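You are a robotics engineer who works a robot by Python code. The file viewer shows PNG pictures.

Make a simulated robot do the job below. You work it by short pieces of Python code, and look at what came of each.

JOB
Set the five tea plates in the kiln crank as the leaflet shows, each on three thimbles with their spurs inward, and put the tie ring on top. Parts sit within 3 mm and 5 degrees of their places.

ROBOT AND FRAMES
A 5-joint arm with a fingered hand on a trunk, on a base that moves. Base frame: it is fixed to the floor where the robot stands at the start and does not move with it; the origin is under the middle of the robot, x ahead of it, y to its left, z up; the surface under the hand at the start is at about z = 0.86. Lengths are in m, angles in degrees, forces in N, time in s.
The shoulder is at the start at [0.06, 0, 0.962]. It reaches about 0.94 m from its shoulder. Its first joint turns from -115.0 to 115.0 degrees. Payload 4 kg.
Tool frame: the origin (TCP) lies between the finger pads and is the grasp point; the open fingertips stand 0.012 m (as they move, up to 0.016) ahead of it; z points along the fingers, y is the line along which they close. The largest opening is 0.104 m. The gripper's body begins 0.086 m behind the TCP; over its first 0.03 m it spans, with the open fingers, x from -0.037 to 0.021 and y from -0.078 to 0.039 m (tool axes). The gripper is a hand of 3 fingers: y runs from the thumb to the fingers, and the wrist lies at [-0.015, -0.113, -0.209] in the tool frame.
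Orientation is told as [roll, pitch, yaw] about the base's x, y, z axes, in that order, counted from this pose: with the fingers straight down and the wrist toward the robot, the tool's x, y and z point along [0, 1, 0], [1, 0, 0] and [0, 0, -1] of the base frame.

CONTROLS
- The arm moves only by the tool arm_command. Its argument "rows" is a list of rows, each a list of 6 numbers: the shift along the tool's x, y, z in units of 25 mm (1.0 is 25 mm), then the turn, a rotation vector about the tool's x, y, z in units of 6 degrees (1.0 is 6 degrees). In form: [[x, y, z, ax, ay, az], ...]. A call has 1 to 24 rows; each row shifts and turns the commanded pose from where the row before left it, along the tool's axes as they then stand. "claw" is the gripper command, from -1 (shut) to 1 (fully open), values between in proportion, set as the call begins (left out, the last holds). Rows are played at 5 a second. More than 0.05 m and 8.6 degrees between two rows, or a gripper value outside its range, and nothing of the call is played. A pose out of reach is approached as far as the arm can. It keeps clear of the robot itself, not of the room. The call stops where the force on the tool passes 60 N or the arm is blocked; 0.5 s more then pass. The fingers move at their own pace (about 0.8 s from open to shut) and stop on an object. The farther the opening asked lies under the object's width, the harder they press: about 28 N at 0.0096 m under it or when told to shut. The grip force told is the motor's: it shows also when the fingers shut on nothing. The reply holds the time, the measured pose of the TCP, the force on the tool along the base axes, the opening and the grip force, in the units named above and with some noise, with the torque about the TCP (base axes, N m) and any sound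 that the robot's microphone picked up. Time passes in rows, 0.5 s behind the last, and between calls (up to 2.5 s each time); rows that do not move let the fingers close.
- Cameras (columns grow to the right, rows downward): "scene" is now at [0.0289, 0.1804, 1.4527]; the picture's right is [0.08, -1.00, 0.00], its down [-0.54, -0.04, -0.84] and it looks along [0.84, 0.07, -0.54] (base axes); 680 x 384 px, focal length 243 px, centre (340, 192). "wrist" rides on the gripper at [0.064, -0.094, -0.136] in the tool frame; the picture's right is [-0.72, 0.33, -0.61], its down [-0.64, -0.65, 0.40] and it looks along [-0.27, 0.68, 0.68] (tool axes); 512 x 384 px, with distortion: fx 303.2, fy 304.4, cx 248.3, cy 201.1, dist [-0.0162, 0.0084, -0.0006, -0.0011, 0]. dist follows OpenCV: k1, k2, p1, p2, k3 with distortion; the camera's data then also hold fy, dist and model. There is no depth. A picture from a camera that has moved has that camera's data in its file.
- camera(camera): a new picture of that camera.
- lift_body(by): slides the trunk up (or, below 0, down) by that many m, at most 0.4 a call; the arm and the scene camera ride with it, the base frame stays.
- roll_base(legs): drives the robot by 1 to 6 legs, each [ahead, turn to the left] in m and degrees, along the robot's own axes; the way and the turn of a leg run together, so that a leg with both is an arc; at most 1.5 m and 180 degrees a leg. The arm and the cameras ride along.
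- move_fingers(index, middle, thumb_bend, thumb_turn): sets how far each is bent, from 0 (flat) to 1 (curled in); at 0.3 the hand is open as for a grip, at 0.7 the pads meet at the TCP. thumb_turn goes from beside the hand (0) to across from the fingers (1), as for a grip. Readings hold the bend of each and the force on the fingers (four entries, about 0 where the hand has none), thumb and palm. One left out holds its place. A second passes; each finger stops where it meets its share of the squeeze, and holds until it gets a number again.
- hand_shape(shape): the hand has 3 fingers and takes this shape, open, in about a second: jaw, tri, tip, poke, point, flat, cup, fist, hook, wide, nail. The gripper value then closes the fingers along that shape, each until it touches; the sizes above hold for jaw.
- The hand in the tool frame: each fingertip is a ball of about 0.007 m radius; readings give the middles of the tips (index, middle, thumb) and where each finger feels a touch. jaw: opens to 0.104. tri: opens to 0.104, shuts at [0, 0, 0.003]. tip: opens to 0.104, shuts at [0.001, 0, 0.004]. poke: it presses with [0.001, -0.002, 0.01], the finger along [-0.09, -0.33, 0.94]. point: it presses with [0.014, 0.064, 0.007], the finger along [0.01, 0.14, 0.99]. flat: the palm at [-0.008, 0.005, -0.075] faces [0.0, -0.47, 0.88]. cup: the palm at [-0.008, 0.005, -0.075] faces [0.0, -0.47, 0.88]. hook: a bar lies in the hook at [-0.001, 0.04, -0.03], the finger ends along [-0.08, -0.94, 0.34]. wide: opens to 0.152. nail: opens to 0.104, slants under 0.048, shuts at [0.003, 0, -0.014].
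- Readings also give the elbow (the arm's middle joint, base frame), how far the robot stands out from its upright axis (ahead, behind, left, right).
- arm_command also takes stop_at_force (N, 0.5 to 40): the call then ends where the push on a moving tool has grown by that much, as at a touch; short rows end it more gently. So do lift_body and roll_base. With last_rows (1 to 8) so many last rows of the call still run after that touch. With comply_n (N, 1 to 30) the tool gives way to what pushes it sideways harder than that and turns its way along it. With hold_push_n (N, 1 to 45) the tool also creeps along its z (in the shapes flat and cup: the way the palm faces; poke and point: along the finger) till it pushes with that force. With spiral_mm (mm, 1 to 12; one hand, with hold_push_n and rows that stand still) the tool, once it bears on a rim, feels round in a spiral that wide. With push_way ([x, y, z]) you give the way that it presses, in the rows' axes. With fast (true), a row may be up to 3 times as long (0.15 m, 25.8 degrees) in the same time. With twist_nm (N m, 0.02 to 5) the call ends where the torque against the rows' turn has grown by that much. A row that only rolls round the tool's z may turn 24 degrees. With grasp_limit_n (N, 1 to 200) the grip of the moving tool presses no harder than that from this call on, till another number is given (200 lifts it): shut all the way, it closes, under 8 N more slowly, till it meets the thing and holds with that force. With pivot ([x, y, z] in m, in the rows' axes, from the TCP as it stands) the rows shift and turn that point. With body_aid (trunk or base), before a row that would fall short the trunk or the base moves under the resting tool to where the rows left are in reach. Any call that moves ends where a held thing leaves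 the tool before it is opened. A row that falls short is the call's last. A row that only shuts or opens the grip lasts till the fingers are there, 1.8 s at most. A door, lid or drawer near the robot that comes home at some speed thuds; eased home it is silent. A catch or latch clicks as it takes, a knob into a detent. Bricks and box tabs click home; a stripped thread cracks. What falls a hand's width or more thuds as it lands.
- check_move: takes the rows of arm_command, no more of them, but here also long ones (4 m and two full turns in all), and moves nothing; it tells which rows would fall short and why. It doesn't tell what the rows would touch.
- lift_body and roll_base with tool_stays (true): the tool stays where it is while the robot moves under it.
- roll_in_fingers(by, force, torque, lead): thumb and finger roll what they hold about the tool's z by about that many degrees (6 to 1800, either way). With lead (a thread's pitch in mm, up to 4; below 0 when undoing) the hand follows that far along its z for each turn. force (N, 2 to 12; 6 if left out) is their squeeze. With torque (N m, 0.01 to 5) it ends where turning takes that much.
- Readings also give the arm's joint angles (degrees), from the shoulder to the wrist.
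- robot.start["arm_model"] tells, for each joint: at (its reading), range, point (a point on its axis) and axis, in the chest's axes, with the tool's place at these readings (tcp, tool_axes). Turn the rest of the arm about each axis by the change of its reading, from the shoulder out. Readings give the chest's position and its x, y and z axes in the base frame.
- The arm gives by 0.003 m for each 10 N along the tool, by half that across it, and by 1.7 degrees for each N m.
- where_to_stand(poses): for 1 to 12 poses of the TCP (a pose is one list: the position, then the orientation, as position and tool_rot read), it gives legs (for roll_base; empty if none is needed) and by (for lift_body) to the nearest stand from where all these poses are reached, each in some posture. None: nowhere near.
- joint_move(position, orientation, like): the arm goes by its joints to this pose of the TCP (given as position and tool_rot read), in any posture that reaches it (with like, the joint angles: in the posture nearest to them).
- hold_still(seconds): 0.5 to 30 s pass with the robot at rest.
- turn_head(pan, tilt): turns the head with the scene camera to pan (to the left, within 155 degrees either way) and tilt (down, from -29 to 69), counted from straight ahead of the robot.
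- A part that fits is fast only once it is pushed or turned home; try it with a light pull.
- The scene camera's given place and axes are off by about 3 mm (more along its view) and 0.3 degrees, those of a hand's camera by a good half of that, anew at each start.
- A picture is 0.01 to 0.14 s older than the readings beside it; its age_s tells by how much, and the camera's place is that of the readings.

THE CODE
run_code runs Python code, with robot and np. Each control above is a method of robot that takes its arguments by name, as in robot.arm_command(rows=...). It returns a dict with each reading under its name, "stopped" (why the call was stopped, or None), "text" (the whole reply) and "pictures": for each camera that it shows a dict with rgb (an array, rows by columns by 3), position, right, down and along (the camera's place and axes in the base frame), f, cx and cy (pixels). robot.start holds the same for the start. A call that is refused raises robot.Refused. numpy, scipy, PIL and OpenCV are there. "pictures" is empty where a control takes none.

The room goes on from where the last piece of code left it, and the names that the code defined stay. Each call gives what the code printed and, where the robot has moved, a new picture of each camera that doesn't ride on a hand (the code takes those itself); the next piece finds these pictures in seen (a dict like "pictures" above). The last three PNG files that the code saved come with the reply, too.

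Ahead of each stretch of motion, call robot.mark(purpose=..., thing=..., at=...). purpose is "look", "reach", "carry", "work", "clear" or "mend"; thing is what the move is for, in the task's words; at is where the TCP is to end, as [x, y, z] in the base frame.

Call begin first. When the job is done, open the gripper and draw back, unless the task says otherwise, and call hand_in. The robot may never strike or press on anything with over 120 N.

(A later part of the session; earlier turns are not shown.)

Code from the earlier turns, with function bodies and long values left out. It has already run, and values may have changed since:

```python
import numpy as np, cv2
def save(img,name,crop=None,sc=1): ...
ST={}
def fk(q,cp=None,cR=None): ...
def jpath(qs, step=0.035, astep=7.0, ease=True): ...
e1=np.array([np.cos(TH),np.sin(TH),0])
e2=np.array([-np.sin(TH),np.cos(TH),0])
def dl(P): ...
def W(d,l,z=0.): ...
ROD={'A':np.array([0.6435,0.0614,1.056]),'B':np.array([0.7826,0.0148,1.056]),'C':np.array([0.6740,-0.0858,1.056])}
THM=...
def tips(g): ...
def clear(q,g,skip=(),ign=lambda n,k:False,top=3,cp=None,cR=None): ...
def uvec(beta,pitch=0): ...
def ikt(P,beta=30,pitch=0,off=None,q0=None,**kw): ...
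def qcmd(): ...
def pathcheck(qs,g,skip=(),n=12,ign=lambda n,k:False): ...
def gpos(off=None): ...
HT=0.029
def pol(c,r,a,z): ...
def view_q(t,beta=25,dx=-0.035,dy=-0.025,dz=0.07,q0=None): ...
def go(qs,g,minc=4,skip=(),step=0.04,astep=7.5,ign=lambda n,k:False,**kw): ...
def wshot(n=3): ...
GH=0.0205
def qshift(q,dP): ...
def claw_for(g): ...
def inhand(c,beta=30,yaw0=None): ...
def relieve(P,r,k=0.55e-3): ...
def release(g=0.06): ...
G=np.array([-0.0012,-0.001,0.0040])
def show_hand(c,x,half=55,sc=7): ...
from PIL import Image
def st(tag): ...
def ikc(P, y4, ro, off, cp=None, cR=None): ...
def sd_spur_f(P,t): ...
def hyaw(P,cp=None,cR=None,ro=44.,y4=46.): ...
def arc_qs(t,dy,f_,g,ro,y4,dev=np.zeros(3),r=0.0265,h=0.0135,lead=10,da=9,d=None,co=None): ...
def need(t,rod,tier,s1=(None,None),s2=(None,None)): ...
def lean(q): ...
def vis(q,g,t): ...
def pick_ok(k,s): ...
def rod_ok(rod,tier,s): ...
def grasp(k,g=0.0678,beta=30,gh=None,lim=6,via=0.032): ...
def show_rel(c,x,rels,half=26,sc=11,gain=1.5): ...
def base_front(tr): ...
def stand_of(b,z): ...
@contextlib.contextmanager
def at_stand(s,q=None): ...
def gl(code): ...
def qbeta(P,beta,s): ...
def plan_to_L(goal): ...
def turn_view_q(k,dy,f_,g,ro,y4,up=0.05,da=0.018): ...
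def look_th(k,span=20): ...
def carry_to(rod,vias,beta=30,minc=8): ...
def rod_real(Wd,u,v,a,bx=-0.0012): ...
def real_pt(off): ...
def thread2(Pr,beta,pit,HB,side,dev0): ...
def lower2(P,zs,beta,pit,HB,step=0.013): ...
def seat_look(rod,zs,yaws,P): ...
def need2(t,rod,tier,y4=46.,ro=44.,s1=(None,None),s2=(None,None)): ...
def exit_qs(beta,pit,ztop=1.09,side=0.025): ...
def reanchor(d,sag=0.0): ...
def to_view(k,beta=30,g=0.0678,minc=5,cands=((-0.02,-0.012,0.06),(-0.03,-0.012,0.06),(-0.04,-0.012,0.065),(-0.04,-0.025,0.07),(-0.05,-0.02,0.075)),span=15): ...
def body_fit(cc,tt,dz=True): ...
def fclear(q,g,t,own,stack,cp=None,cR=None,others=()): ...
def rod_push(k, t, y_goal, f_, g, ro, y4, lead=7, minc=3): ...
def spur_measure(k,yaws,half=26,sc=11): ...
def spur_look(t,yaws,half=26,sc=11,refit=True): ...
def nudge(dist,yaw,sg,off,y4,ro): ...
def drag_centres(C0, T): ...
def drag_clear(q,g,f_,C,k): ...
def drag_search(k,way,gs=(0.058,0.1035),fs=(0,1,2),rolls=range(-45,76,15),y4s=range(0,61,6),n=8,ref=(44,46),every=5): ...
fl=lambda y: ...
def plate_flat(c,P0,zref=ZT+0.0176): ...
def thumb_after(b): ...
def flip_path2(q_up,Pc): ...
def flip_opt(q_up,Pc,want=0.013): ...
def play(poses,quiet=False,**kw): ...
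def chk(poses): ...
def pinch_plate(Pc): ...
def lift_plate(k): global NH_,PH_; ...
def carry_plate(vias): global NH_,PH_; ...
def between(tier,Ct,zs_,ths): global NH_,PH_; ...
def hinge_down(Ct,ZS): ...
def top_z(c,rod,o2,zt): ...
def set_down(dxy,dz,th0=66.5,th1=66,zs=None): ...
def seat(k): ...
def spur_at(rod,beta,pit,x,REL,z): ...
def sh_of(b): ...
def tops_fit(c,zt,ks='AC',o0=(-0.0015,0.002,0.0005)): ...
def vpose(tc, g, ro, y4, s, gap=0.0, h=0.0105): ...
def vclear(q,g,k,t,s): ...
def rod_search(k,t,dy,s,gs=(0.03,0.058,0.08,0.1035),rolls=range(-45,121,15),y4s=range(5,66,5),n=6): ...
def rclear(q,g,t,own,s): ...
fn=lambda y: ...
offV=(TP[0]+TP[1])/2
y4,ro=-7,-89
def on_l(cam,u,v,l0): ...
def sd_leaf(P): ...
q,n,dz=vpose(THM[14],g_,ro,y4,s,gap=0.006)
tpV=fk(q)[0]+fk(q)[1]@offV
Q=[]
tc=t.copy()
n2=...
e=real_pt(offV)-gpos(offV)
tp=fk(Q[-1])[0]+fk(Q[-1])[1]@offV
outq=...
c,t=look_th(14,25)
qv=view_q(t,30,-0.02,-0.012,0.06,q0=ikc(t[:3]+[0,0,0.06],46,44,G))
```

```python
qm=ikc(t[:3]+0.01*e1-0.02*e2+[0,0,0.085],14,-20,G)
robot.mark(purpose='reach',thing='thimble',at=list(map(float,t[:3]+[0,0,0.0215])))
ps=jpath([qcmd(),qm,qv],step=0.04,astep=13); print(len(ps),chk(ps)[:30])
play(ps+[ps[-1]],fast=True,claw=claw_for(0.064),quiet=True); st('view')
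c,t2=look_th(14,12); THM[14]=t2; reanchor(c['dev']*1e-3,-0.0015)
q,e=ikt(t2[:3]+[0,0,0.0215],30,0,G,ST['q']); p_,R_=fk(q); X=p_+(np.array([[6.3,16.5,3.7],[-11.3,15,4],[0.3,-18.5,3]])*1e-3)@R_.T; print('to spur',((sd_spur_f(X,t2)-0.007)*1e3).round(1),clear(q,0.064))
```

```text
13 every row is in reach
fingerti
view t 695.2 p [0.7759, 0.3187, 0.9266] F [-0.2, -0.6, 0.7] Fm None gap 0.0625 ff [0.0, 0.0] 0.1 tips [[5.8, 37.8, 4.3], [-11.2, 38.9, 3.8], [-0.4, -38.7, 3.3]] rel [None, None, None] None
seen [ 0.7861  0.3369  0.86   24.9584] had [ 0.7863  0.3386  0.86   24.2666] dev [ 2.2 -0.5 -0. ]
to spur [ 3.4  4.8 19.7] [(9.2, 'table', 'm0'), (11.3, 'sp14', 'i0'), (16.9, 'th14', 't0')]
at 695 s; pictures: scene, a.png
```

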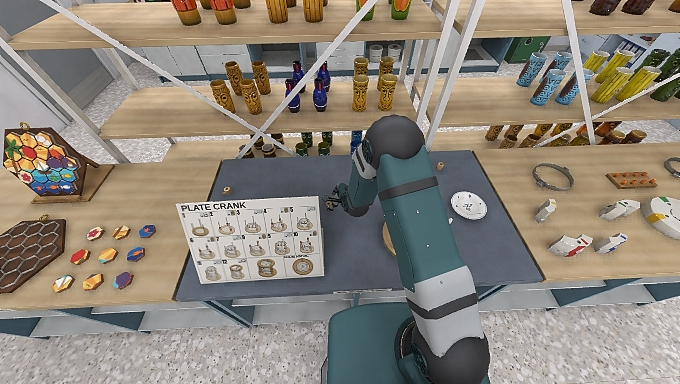

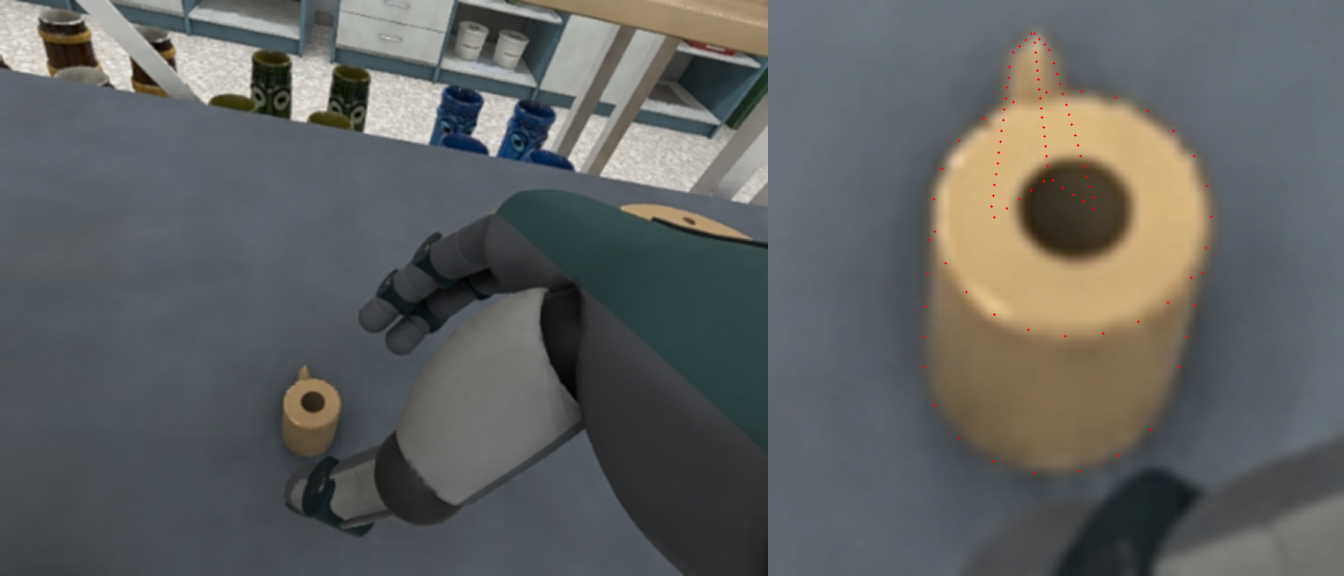

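```python
REL,cg=grasp(14,0.064,30,0.0215,lim=7); print('REL',REL)
Wd=wshot(); x=inhand(Wd,30); r=ST['r']; assert min(r['finger forces'][:2])>0.8
THM.pop(14)
Wd,a,b,x=carry_to('B',[W(0.85,0.08,1.0),W(0.82,-0.06,1.12)])
```

```text
clear [(9.2, 'table', 'm0'), (11.3, 'sp14', 'i0'), (16.8, 'th14', 't0'), (22.8, 'leaflet', 'cam')]
at grasp [ 0.787   0.3355  0.86   25.2166] [0.4 1.5 0.5]
before closing: x -1.9 y 0.6 up 8.3 [45, 40, 40] [30.6  2.8]
t 698.5 p [0.7862, 0.335, 0.8851] rot [29.9, -0.1, -5.3] F [1.1, -0.5, -0.4] gap 0.0222 grip 3.5 stop None
t 699.2 p [0.7862, 0.335, 0.885] rot [29.9, -0.1, -5.3] F [0.4, 0.3, -0.9] gap 0.0206 grip 5.2 stop None
closed t 699.2 p [0.7862, 0.335, 0.885] F [0.4, 0.3, -0.9] Fm [-0.16, -0.05, 0.24] gap 0.0206 ff [2.3, 2.0] 4.2 tips [[5.7, 16.0, 2.7], [-11.2, 14.2, 3.4], [-0.1, -20.3, 3.5]] rel [[-2.1, -5.1, 1.0], [2.0, -5.5, 1.9], [-0.2, 5.5, -0.6]] None
REL 30.610629779320988
in hand: x 0.9 y -0.0 up 8.3 [58, 40, 29] tilt [29.7  3.3]
clear [(9.9, 'table', 'm0'), (20.6, 'leaflet', 'cam'), (49.4, 'rodB', 'm0'), (99.0, 'th10', 'm0')]
t 702.6 p [0.7536, -0.0098, 1.1081] rot [30.1, 0.1, -43.0] F [-0.1, -0.4, -0.7] gap 0.0195 grip 5.6 stop None
view t 702.6 p [0.7536, -0.0098, 1.1081] F [-0.1, -0.4, -0.7] Fm None gap 0.0195 ff [2.5, 1.8] 4.0 tips [[5.6, 16.4, 4.2], [-11.2, 14.2, 3.4], [-0.1, -20.3, 3.5]] rel [[-1.4, -5.8, -1.6], [1.8, -5.3, 1.6], [-0.3, 6.1, -0.9]] None
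in hand: x 0.8 y -0.3 up 8.8 [50, 40, 29] tilt [29.4  5.6]
  centre y by thumb -0.8
tip predicted [174.6  278.05] (149, 253, 16) dev [-1.6  0.9 -2. ]
at 703 s; pictures: scene, a.png
```

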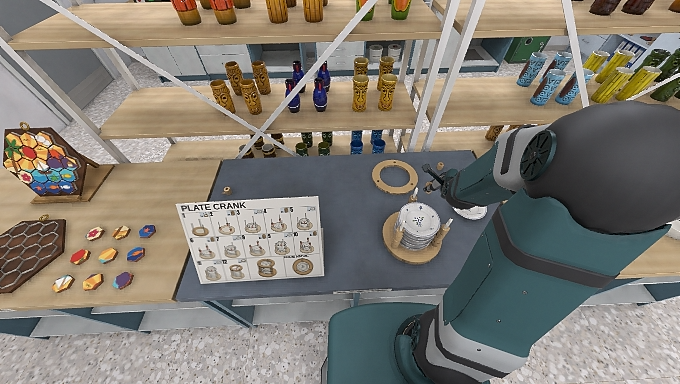

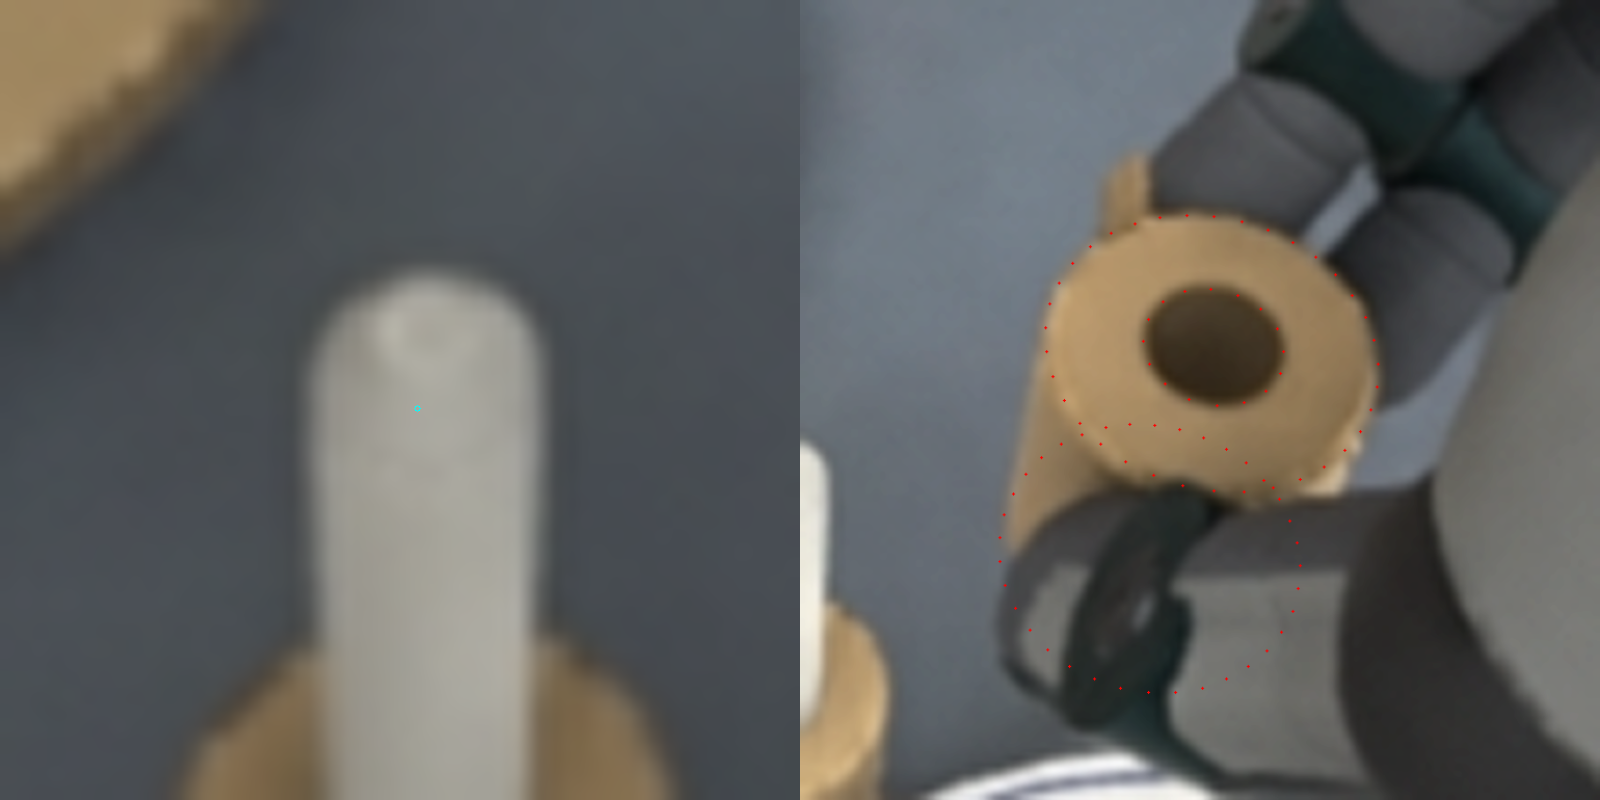

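```python
u_,v_=149+424/16-0.5,253+330/16-0.5
Pr=rod_real(Wd,u_,v_,a,0.0); print(Pr,(Pr-ROD['B'])*1e3)
BETA,PIT=29.5,1.5; HB=x[:3]+HT*uvec(BETA,PIT)
Pr=0.7*Pr+0.3*ROD['B']; reanchor(ST['p']-ST['cmd'][0],-0.001)
robot.mark(purpose='carry',thing='thimble',at=[float(Pr[0]),float(Pr[1]),float(seat('B')+GH)])
P,r=thread2(Pr,BETA,PIT,HB,-0.02*a,np.zeros(3)); st('on tip')
Wd2=wshot(); x2=inhand(Wd2,30); Image.fromarray(cv2.resize(show_hand(Wd2,x2),(572,572))).save('a.png')
```

```text
[0.78512567 0.01861827 1.056     ] [1.72567132 1.21827398 0.        ]
error above the tip [-0.3 -1.3  0.4]
t 706.1 p [0.785, 0.0161, 1.0467] rot [29.5, -1.2, -38.2] F [0.1, -1.0, -0.3] gap 0.0186 grip 4.6 stop None
[-0.67, 0.23, -0.3] real [0.7849 0.0185 1.0224]
on tip t 706.1 p [0.785, 0.0161, 1.0467] F [0.1, -1.0, -0.3] Fm [-0.67, 0.23, -0.3] gap 0.0186 ff [2.3, 1.7] 4.0 tips [[5.6, 16.4, 4.2], [-11.2, 14.2, 3.4], [-0.8, -19.9, 3.4]] rel [[-1.7, -6.1, -1.6], [2.8, -5.1, 0.7], [0.1, 5.6, -0.4]] None
in hand: x 0.5 y -0.5 up 7.9 [54, 15, 29] tilt [29.7  1.8]
at 706 s; pictures: scene, a.png
```

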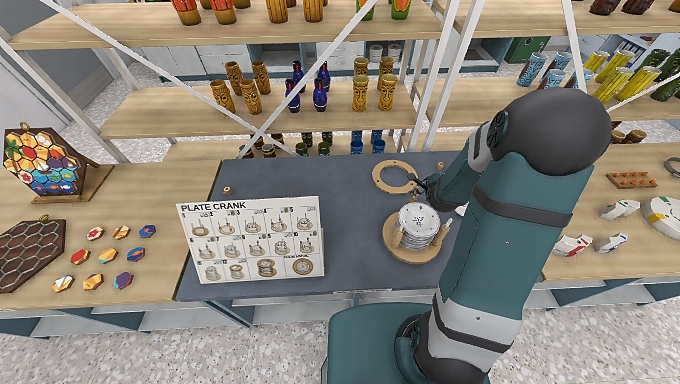

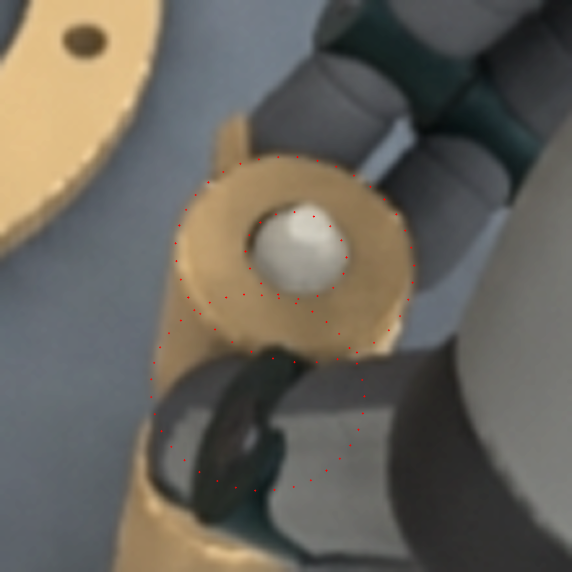

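```python
P=relieve(P,r); zs=seat('B')
r=lower2(P,zs,BETA,PIT,HB); st('seated')
c,tf=spur_look(np.r_[ROD['B'][:2],1.003,-8.],(-12,-8,-4))
s=(ST['cp'],ST['cR']); tB=np.r_[ROD['B'][:2],1.0033,-8.]
o=rod_search(14,tB,-160,s,n=0)
for (cl,g2,fn,ro2,y42,w_) in o[:25]:
    f2='imt'.index(fn); qe=ikc(pol(tB,0.0265,-168+21,tB[2]+0.0135),y42,ro2,tips(g2)[f2]); print(cl,g2,fn,ro2,y42,w_,vis(qe,g2,np.r_[tB[:3],-168]))
```

```text
t 708.5 p [0.7848, 0.0162, 1.0276] rot [29.5, -1.4, -38.2] F [-0.3, 0.2, 0.7] gap 0.0189 grip 6.2 stop stopped in row 6: the force on the tool changed by as much as was asked; the commanded pose now lies on the row's line, as far along as the tool got
bottom at [0.7843 0.0195 1.0033] [0.7847 0.0185 1.0033] seat 1.0034999999999998
seated t 708.5 p [0.7848, 0.0162, 1.0276] F [-0.3, 0.2, 0.7] Fm None gap 0.0189 ff [3.3, 2.3] 5.1 tips [[5.6, 16.4, 4.2], [-11.2, 14.2, 3.4], [0.3, -19.8, 3.2]] rel [[-1.5, -5.8, -1.0], [2.5, -5.3, 2.3], [-0.5, 5.7, -0.3]] stopped in row 6: the force on the tool changed by as much as was asked; the commanded pose now lies on the row's line, as far along as the tool got
offset [ 2.5  0.9 -0.1] yaw fit -15.5 dev [ 0.4 -1.  -0. ]
-160 151 found
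10.8 0.03 t 30 10 ('own', 't1') (np.float64(0.83), array([200., 294.]))
9.3 0.1035 t 15 45 ('spur', 't1') (np.float64(0.81), array([166., 360.]))
9.3 0.1035 t 15 50 ('spur', 't1') (np.float64(0.81), array([166., 361.]))
10.3 0.03 t 45 5 ('spur', 't1') (np.float64(0.81), array([200., 299.]))
9.5 0.08 t 15 35 ('spur', 't1') (np.float64(0.83), array([177., 336.]))
10.4 0.03 t 15 15 ('own', 't1') (np.float64(0.83), array([201., 289.]))
9.9 0.058 t 15 25 ('own', 't1') (np.float64(0.83), array([190., 313.]))
9.1 0.08 t 15 40 ('own', 't1') (np.float64(0.83), array([177., 337.]))
8.7 0.1035 t 15 40 ('own', 't1') (np.float64(0.81), array([166., 360.]))
9.3 0.03 t 45 10 ('own', 't1') (np.float64(0.81), array([200., 300.]))
9.1 0.1035 t 0 55 ('own', 't1') (np.float64(0.83), array([169., 355.]))
8.4 0.08 t 0 45 ('own', 't1') (np.float64(0.83), array([180., 331.]))
8.7 0.058 t 15 30 ('own', 't1') (np.float64(0.83), array([189., 314.]))
8.7 0.03 t 30 15 ('own', 't1') (np.float64(0.83), array([200., 295.]))
8.3 0.08 t 15 30 ('own', 't1') (np.float64(0.83), array([177., 336.]))
8.7 0.058 t 0 30 ('own', 't1') (np.float64(0.83), array([192., 308.]))
8.0 0.058 t 30 25 ('spur', 't1') (np.float64(0.83), array([188., 319.]))
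8.0 0.058 t 30 20 ('spur', 't1') (np.float64(0.83), array([188., 318.]))
7.8 0.08 t 0 40 ('own', 't1') (np.float64(0.83), array([180., 331.]))
8.0 0.058 t 30 15 ('spur', 't1') (np.float64(0.83), array([188., 318.]))
8.5 0.03 t 30 5 ('own', 't1') (np.float64(0.81), array([200., 294.]))
8.0 0.058 t 30 10 ('spur', 't1') (np.float64(0.81), array([188., 317.]))
7.8 0.058 t 15 20 ('own', 't1') (np.float64(0.83), array([190., 313.]))
6.9 0.1035 t 15 55 ('own', 't1') (np.float64(0.78), array([166., 361.]))
7.7 0.03 t 15 20 ('own', 't1') (np.float64(0.83), array([201., 290.]))
at 708 s; pictures: scene, a.png
```

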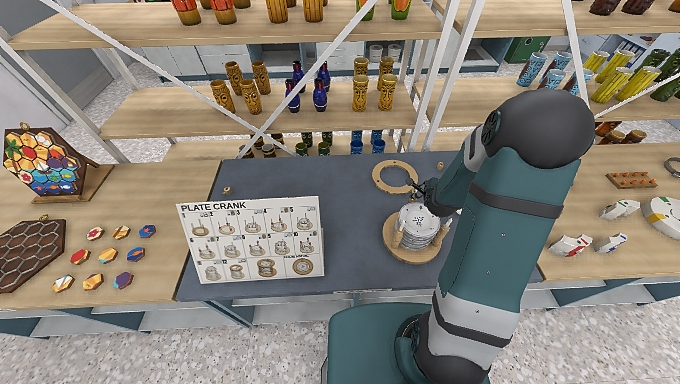

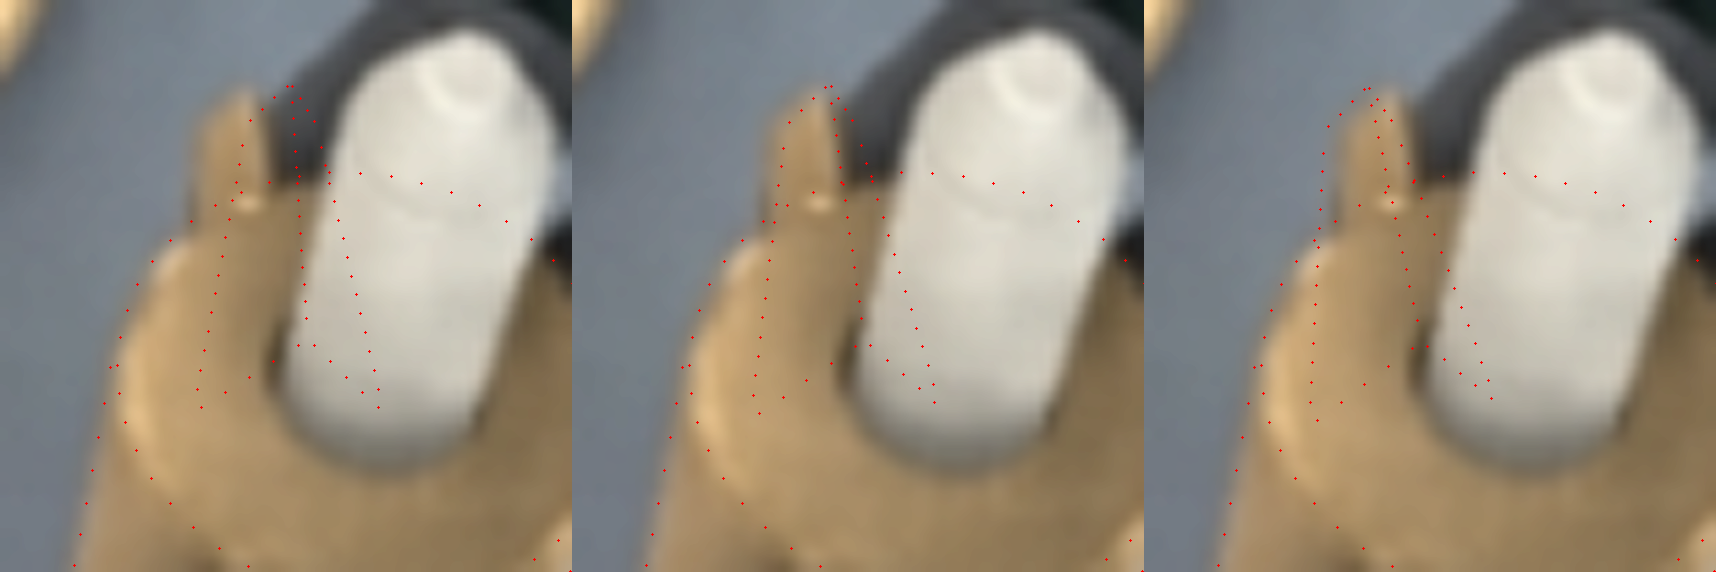

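```python
reanchor(ST['p']-ST['cmd'][0],0.0)
tB=np.r_[0.7849,0.0183,1.0033,-6.5]; g_,ro,y4=0.08,15,38; off=tips(g_)[2]
q0=qcmd(); tp0=gpos(off); v=tp0-tB[:3]; b0_=np.degrees(np.arctan2(v[1],v[0])); r0_=np.hypot(*v[:2]); print(b0_,r0_,v[2],lean(q0),q0[4])
lead=[ikc(pol(tB,np.interp(u,[0,0.6,1],[r0_,0.034,0.0275]),b0_+(30-b0_)*u,tB[2]+np.interp(u,[0,0.5,1],[v[2],0.02,0.0135])),np.interp(u,[0,0.7],[lean(q0),y4]),np.interp(u,[0,0.7],[q0[4],ro]),off) for u in np.linspace(0,1,8)[1:]]
print([ (round(rclear(q,g_,tB,2,s)[0]*1e3,1),)+rclear(q,g_,tB,2,s)[1:] for q in [q0]+lead])
qs,t1=arc_qs(tB,-153.5,2,g_,ro,y4,np.zeros(3),lead=9,d=0.0,da=12)
print(len(qs),t1,min(rclear(q,g_,np.r_[tB[:3],y_],2,s) for q,y_ in zip(qs[1:],np.linspace(-6.5,-160,len(qs)-1))))
```

```text
142.20962684635117 0.046606914307257816 0.020070947275117934 47.23618397598848 42.02828103224453
[(np.float64(38.1), 'spur', 'i0'), (np.float64(38.3), 'rodB', 't2'), (np.float64(26.8), 'rodB', 't2'), (np.float64(24.8), 'rodB', 't2'), (np.float64(21.6), 'own', 't1'), (np.float64(19.3), 'own', 't1'), (np.float64(15.3), 'own', 't1'), (np.float64(11.7), 'own', 't1')]
contact offsets 20.6 20.6
16 [ 7.8490e-01  1.8300e-02  1.0033e+00 -1.6000e+02] (np.float64(0.008140008849321655), 'spur', 't1')
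at 708 s; pictures: none, as the robot has not moved
```

```python
THM[14]=tB.copy()
robot.mark(purpose='work',thing='thimble',at=list(map(float,fk(qs[-1])[0])))
release(g_)
r=play([fk(q) for q in lead[1:]]+[fk(qs[0])],quiet=True); e=real_pt(off)-gpos(off); print('err',(e*1e3).round(1),ST['r']['fingertips'][2],off); reanchor(e*0.6)
r=play([fk(q) for q in qs[1:]],stop_at_force=5); st('swung'); print(((real_pt(off)-gpos(off))*1e3).round(1))
THM[14]=t1
c,tf=spur_look(np.r_[tB[:3],198.],(192,197,202)); save(c['rgb'],'w.png',sc=2)
```

```text
t 710.4 p [0.7839, 0.0152, 1.0267] rot [29.4, -1.4, -38.3] F [-0.6, -0.4, 0.7] gap 0.0811 grip 0.0 stop None
Traceback (most recent call last):
  File "code374", line 4, in <module>
    r=play([fk(q) for q in lead[1:]]+[fk(qs[0])],quiet=True); e=real_pt(off)-gpos(off); print('err',(e*1e3).round(1),ST['r']['fingertips'][2],off); reanchor(e*0.6)
  File "code273", line 5, in play
    r=upd(robot.arm_command(rows=rows_from(ch,*c0),**kw))
          ~~~~~~~~~~~~~~~~~^^^^^^^^^^^^^^^^^^^^^^^^^^^^^
Refused: row 1 steps farther than a row can; nothing moved
at 710 s; pictures: scene
```

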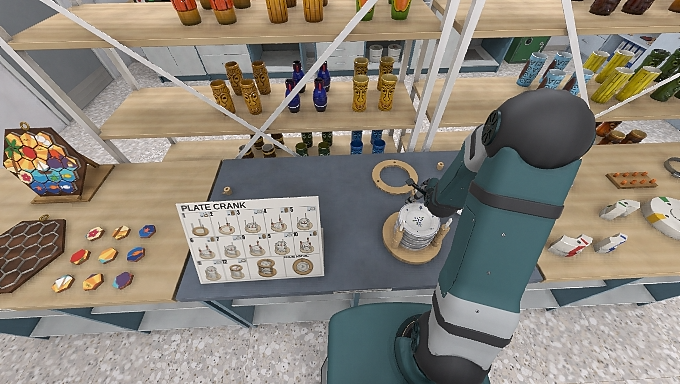

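```python
r=play([fk(q) for q in lead]+[fk(qs[0])],quiet=True); e=real_pt(off)-gpos(off); print('err',(e*1e3).round(1),ST['r']['fingertips'][2],off); reanchor(e*0.6)
r=play([fk(q) for q in qs[1:]],stop_at_force=5); st('swung'); print(((real_pt(off)-gpos(off))*1e3).round(1))
THM[14]=t1
c,tf=spur_look(np.r_[tB[:3],198.],(192,197,202)); save(c['rgb'],'w.png',sc=2)
```

```text
err [-0.6 -1.  -0.6] [0.0005, -0.0481, 0.0029] [-0.0001     -0.04791426  0.00336251]
t 716.1 p [0.8089, -0.0158, 1.0206] rot [9.1, 0.2, -19.7] F [-0.3, -0.2, -0.3] gap 0.0811 grip 0.1 stop None
swung t 716.1 p [0.8089, -0.0158, 1.0206] F [-0.3, -0.2, -0.3] Fm None gap 0.0811 ff [0.1, 0.0] 0.1 tips [[5.8, 46.1, 3.9], [-10.6, 47.6, 4.4], [0.5, -48.1, 2.9]] rel [None, None, None] None
[-0.8 -0.3  0.6]
offset [-0.2  0.1  0.1] yaw fit 199.0 dev [-0.9 -0.3  0.4]
at 716 s; pictures: scene, a.png, w.png
```

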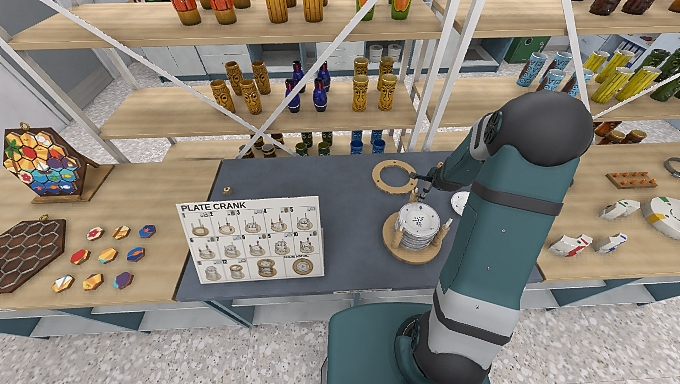

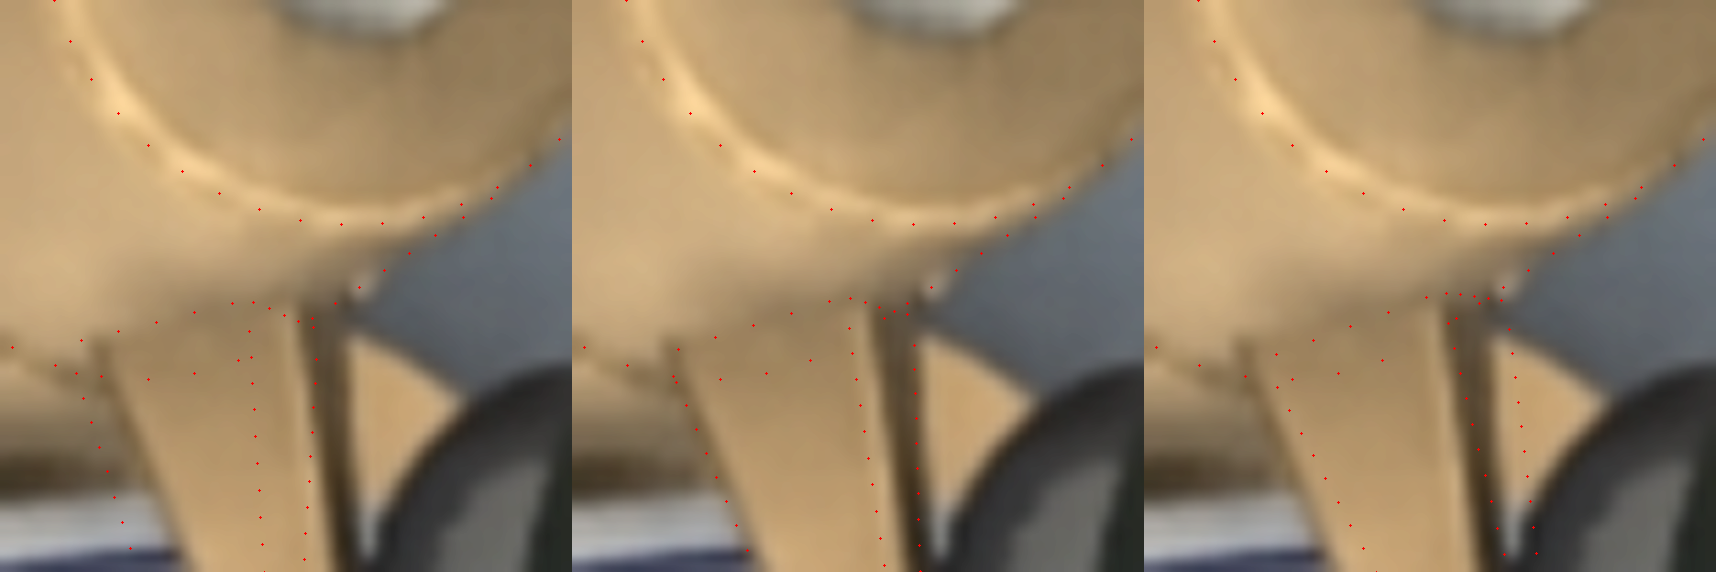

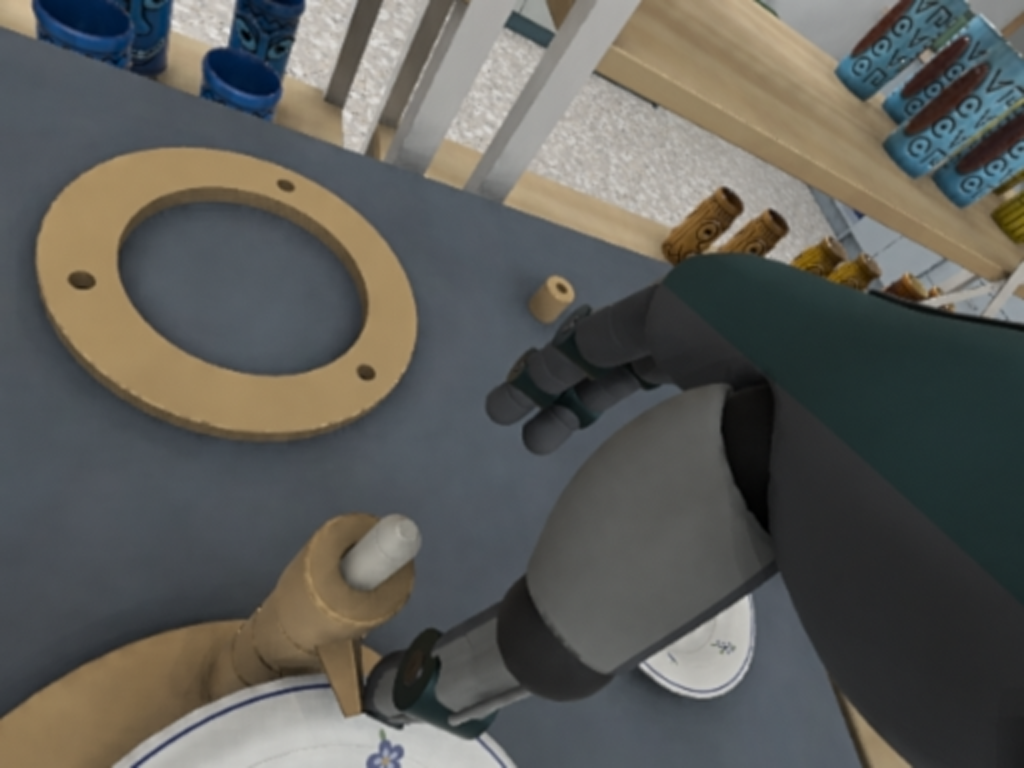

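```python
cRing=c
nudge(0.0028,196,-1,off,y4,ro); st('nudged')
c,tf=spur_look(np.r_[tB[:3],193.],(189,192,195))
```

```text
nudged t 716.8 p [0.8075, -0.0132, 1.0222] F [-0.3, -0.8, -0.1] Fm None gap 0.0811 ff [0.1, 0.0] 0.1 tips [[5.8, 46.1, 3.9], [-10.6, 47.6, 4.4], [0.5, -48.1, 2.9]] rel [None, None, None] None
offset [-0.2 -0.8  0.2] yaw fit 192.0 dev [-1.6 -0.7  2.1]
at 717 s; pictures: scene, a.png
```

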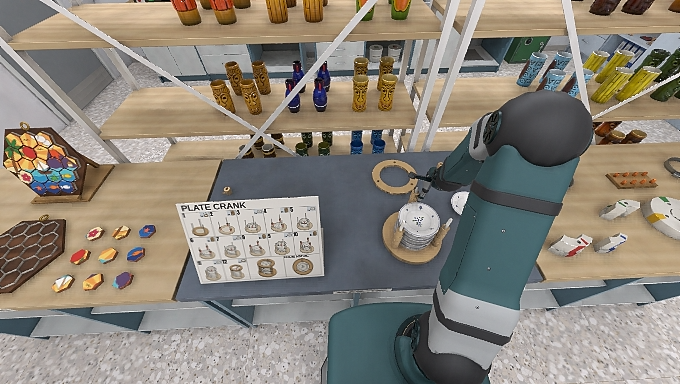

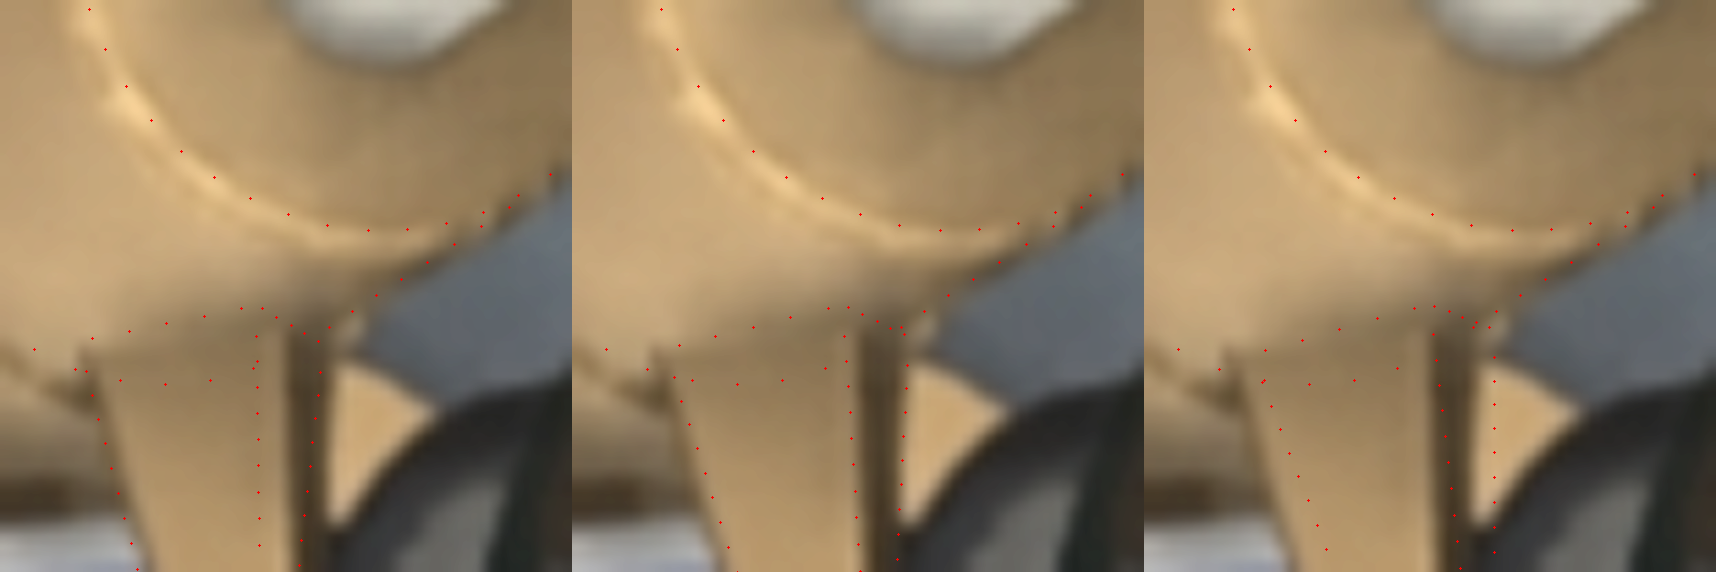

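```python
THM[14]=np.r_[ROD['B'][:2],1.0033,192.]
tp=gpos(off); back=pol([0,0],0.004,282,0)
q1=ikc(tp+back+[0,0,0.003],y4,ro,off); q2=ikc(tp+back*2+[0,0,0.03],y4,ro,off); q3=ikc(tp+[0.02,-0.03,0.07],42,25,off)
t=THM[5]; print(pick_ok(5,s)); qv=view_q(t,30,-0.02,-0.012,0.06,q0=ikc(t[:3]+[0,0,0.06],46,44,G)); print(qv.round(1),vis(qv,0.064,t))
qm=ikc(W(0.94,-0.28,1.04),46,40,G)
robot.mark(purpose='reach',thing='thimble',at=list(map(float,t[:3]+[0,0,0.0215])))
play([fk(q1)],quiet=True)
print(pathcheck([qcmd(),q2,q3,qm,qv],0.08))
go([q2,q3,qm,qv],0.08,minc=2,quiet=True); st('view')
c,t=look_th(5,30)
```

```text
(71.6, 'ring', 't0')
[24.4 74.  56.   3.8 43.8] (np.float64(1.0), array([205., 253.]))
[(4.5, 'th14', 't1'), (5.0, 'sp14', 't0'), (13.0, 'rodB', 't2'), (14.2, 'th10', 't0')]
clear [(4.5, 'th14', 't1'), (5.0, 'sp14', 't0'), (13.0, 'rodB', 't2'), (14.2, 'th10', 't0')]
view t 720.5 p [1.0671, -0.1468, 0.9237] F [-0.3, 0.9, 1.2] Fm None gap 0.0811 ff [0.0, 0.0] 0.1 tips [[5.8, 46.1, 3.9], [-10.6, 47.6, 4.4], [0.5, -48.1, 2.9]] rel [None, None, None] None
seen [  1.0912  -0.1424   0.86   -23.1042] had [  1.0907  -0.1414   0.86   -22.    ] dev [-0.9  0.4 -1.3]
at 720 s; pictures: scene, a.png
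```

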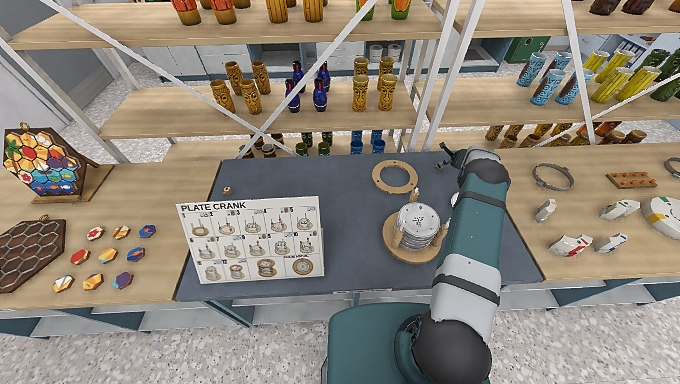

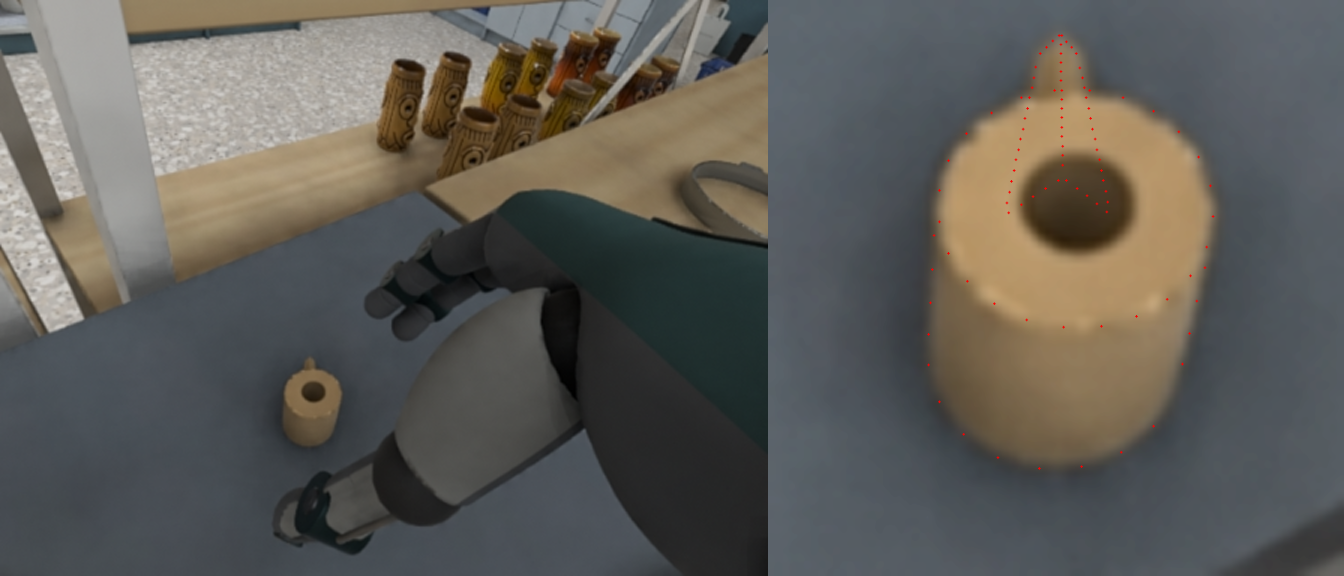

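```python
THM[5]=t; reanchor(c['dev']*1e-3,-0.0015)
REL,cg=grasp(5,0.064,33,0.0215,lim=7); print('REL',REL)
Wd=wshot(); x=inhand(Wd,33)
Image.fromarray(np.hstack([cv2.resize(show_hand(Wd,x),(572,572)),show_rel(Wd,x,(REL-3,REL+3))])).save('a.png')
for l_ in (0.36,0.40,0.43,0.47):
  for z in (1.30,1.34,1.38):
    sL=stand_of((0.24,l_,11),z); hA=hyaw(np.r_[ROD['A'][:2],1.024],*sL)
    try: nd=round(need(THM[13],'C',5,sL,sL),1)
    except Exception: nd=None
    print(l_,z,'spur A',None if hA is None else round(hA+REL,1),pick_ok(13,sL),rod_ok('A',5,sL),rod_ok('C',5,sL),nd)
```

```text
clear [(8.8, 'table', 'm0'), (10.6, 'sp5', 'i0'), (16.6, 'th5', 't0'), (73.7, 'ring', 't0')]
at grasp [  1.0903  -0.1422   0.86   -23.1355] [ 0.6 -1.1 -0.3]
before closing: x -0.9 y -1.8 up 8.6 [43, 40, 40] [33.6  2.5]
t 723.6 p [1.0903, -0.1445, 0.8866] rot [33.1, 0.0, -50.8] F [-0.1, 0.8, 1.0] gap 0.0155 grip 4.9 stop None
closed t 723.6 p [1.0903, -0.1445, 0.8866] F [-0.1, 0.8, 1.0] Fm [0.0, -0.01, -0.05] gap 0.0155 ff [3.3, 1.2] 4.5 tips [[6.6, 14.6, 5.5], [-10.7, 14.1, 3.3], [0.3, -21.3, 3.8]] rel [[-1.8, -5.6, -1.7], [2.2, -4.5, 2.7], [0.1, 6.1, -0.4]] None
REL 27.58903268692532
in hand: x -0.6 y -1.4 up 8.8 [63, 40, 24] tilt [33.5  3.8]
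0.36 1.3 spur A -50.2 (11.2, 'leaflet', 'fore') (14.4, 'pl4', 'm0') (21.7, 'pl4', 't0') 30.0
0.36 1.34 spur A -50.2 (12.7, 'leaflet', 'fore') (14.4, 'pl4', 'm0') (21.7, 'pl4', 't0') 30.0
0.36 1.38 spur A -50.2 (13.0, 'leaflet', 'fore') (14.4, 'pl4', 'm0') (21.7, 'pl4', 't0') 30.0
0.4 1.3 spur A -52.4 (9.9, 'leaflet', 'fore') (14.4, 'pl4', 'm0') (21.7, 'pl4', 't0') 28.2
0.4 1.34 spur A -52.4 (11.6, 'leaflet', 'fore') (14.4, 'pl4', 'm0') (21.7, 'pl4', 't0') 28.2
0.4 1.38 spur A -52.4 (12.1, 'leaflet', 'fore') (14.4, 'pl4', 'm0') (21.7, 'pl4', 't0') 28.2
0.43 1.3 spur A -53.9 (8.9, 'leaflet', 'fore') (14.4, 'pl4', 'm0') (21.7, 'pl4', 't0') 26.6
0.43 1.34 spur A -53.9 (10.7, 'leaflet', 'fore') (14.4, 'pl4', 'm0') (21.7, 'pl4', 't0') 26.6
0.43 1.38 spur A -53.9 (11.3, 'leaflet', 'fore') (14.4, 'pl4', 'm0') (21.7, 'pl4', 't0') 26.6
0.47 1.3 spur A -55.7 (7.5, 'leaflet', 'fore') (14.4, 'pl4', 'm0') (21.7, 'pl4', 't0') 24.4
0.47 1.34 spur A -55.7 (9.4, 'leaflet', 'fore') (14.4, 'pl4', 'm0') (21.7, 'pl4', 't0') 24.4
0.47 1.38 spur A -55.7 (10.1, 'leaflet', 'fore') (14.4, 'pl4', 'm0') (21.7, 'pl4', 't0') 24.4
at 724 s; pictures: scene, a.png
```

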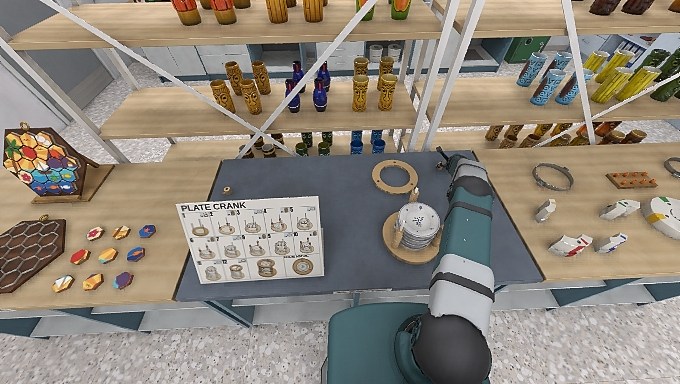

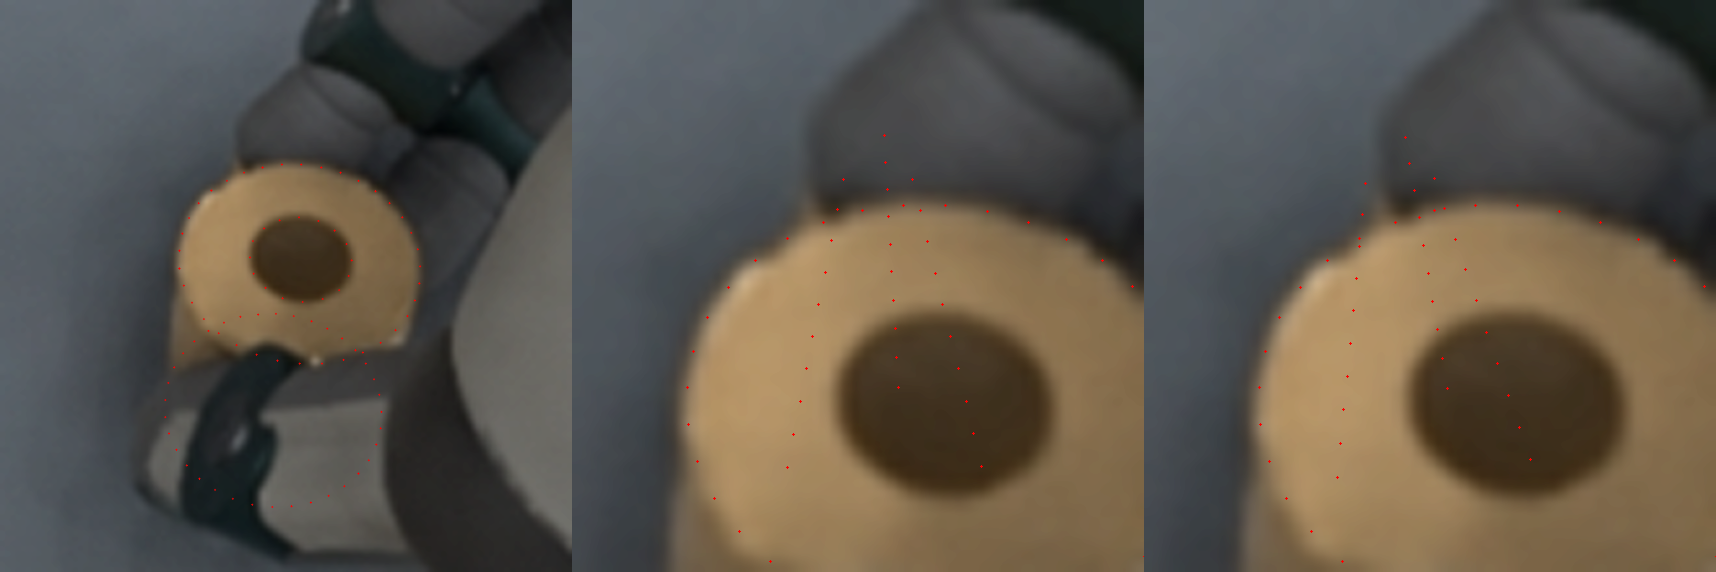

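```python
THM.pop(5); q0=qcmd()
Pc_=W(0.295+0.50*np.cos(np.radians(-50)),-0.031+0.50*np.sin(np.radians(-50)),1.15)
qs=[qshift(q0,np.array([0,0,0.035])-0.008*e1),ikt(W(0.90,-0.41,1.04),32,0,G,q0)[0],ikt(Pc_,31,0,G,ikc(Pc_,46,44,G))[0]]
print(np.round(qs))
robot.mark(purpose='carry',thing='thimble',at=[float(ROD['A'][0]),float(ROD['A'][1]),float(seat('A')+GH)])
go(qs,0.02,minc=8); st('carry'); Wd=wshot(); x=inhand(Wd,31)
Image.fromarray(np.hstack([cv2.resize(show_hand(Wd,x),(572,572)),show_rel(Wd,x,(REL-3,REL+3))])).save('a.png')
for l_ in (0.24,0.28,0.32,0.36):
    sL=stand_of((0.238,l_,11),1.34)
    with at_stand(sL,ikc(np.r_[ROD['A'][:2],1.024],46,44,G,*sL)): sp=spur_at('A',x[3],x[4]-3.3,x,REL,1.0033)
    print(l_,sp[0]-360,pick_ok(13,sL),round(need(THM[13],'C',5,sL,sL),1))
```

```text
[[ 24.  77.  51.   4.  47.]
 [ 32.  47.  88.  -3.  46.]
 [ 51.   7. 133.  -6.  45.]]
clear [(9.0, 'table', 'm0'), (89.3, 'pl1', 'roll'), (89.4, 'ring', 't1'), (94.9, 'shelf', 'i0')]
t 727.1 p [0.6873, -0.2804, 1.1527] rot [30.9, -0.1, -76.6] F [0.1, -0.6, 0.0] gap 0.0148 grip 7.0 stop None
carry t 727.1 p [0.6873, -0.2804, 1.1527] F [0.1, -0.6, 0.0] Fm None gap 0.0148 ff [6.7, 1.8] 8.4 tips [[7.6, 13.5, 5.3], [-11.3, 15.5, 2.6], [0.1, -20.4, 3.7]] rel [[-1.2, -3.1, -2.1], [2.9, -5.2, 2.8], [-0.5, 6.6, -0.4]] None
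in hand: x -0.2 y -0.2 up 8.9 [34, 40, 7] tilt [34.6  3.4]
0.24 -45.0 (10.8, 'leaflet', 'fore') 33.5
0.28 -48.19999999999999 (13.5, 'leaflet', 'fore') 32.6
0.32 -50.89999999999998 (13.0, 'leaflet', 'fore') 31.3
0.36 -53.39999999999998 (12.1, 'leaflet', 'fore') 29.8
at 727 s; pictures: scene, a.png
```

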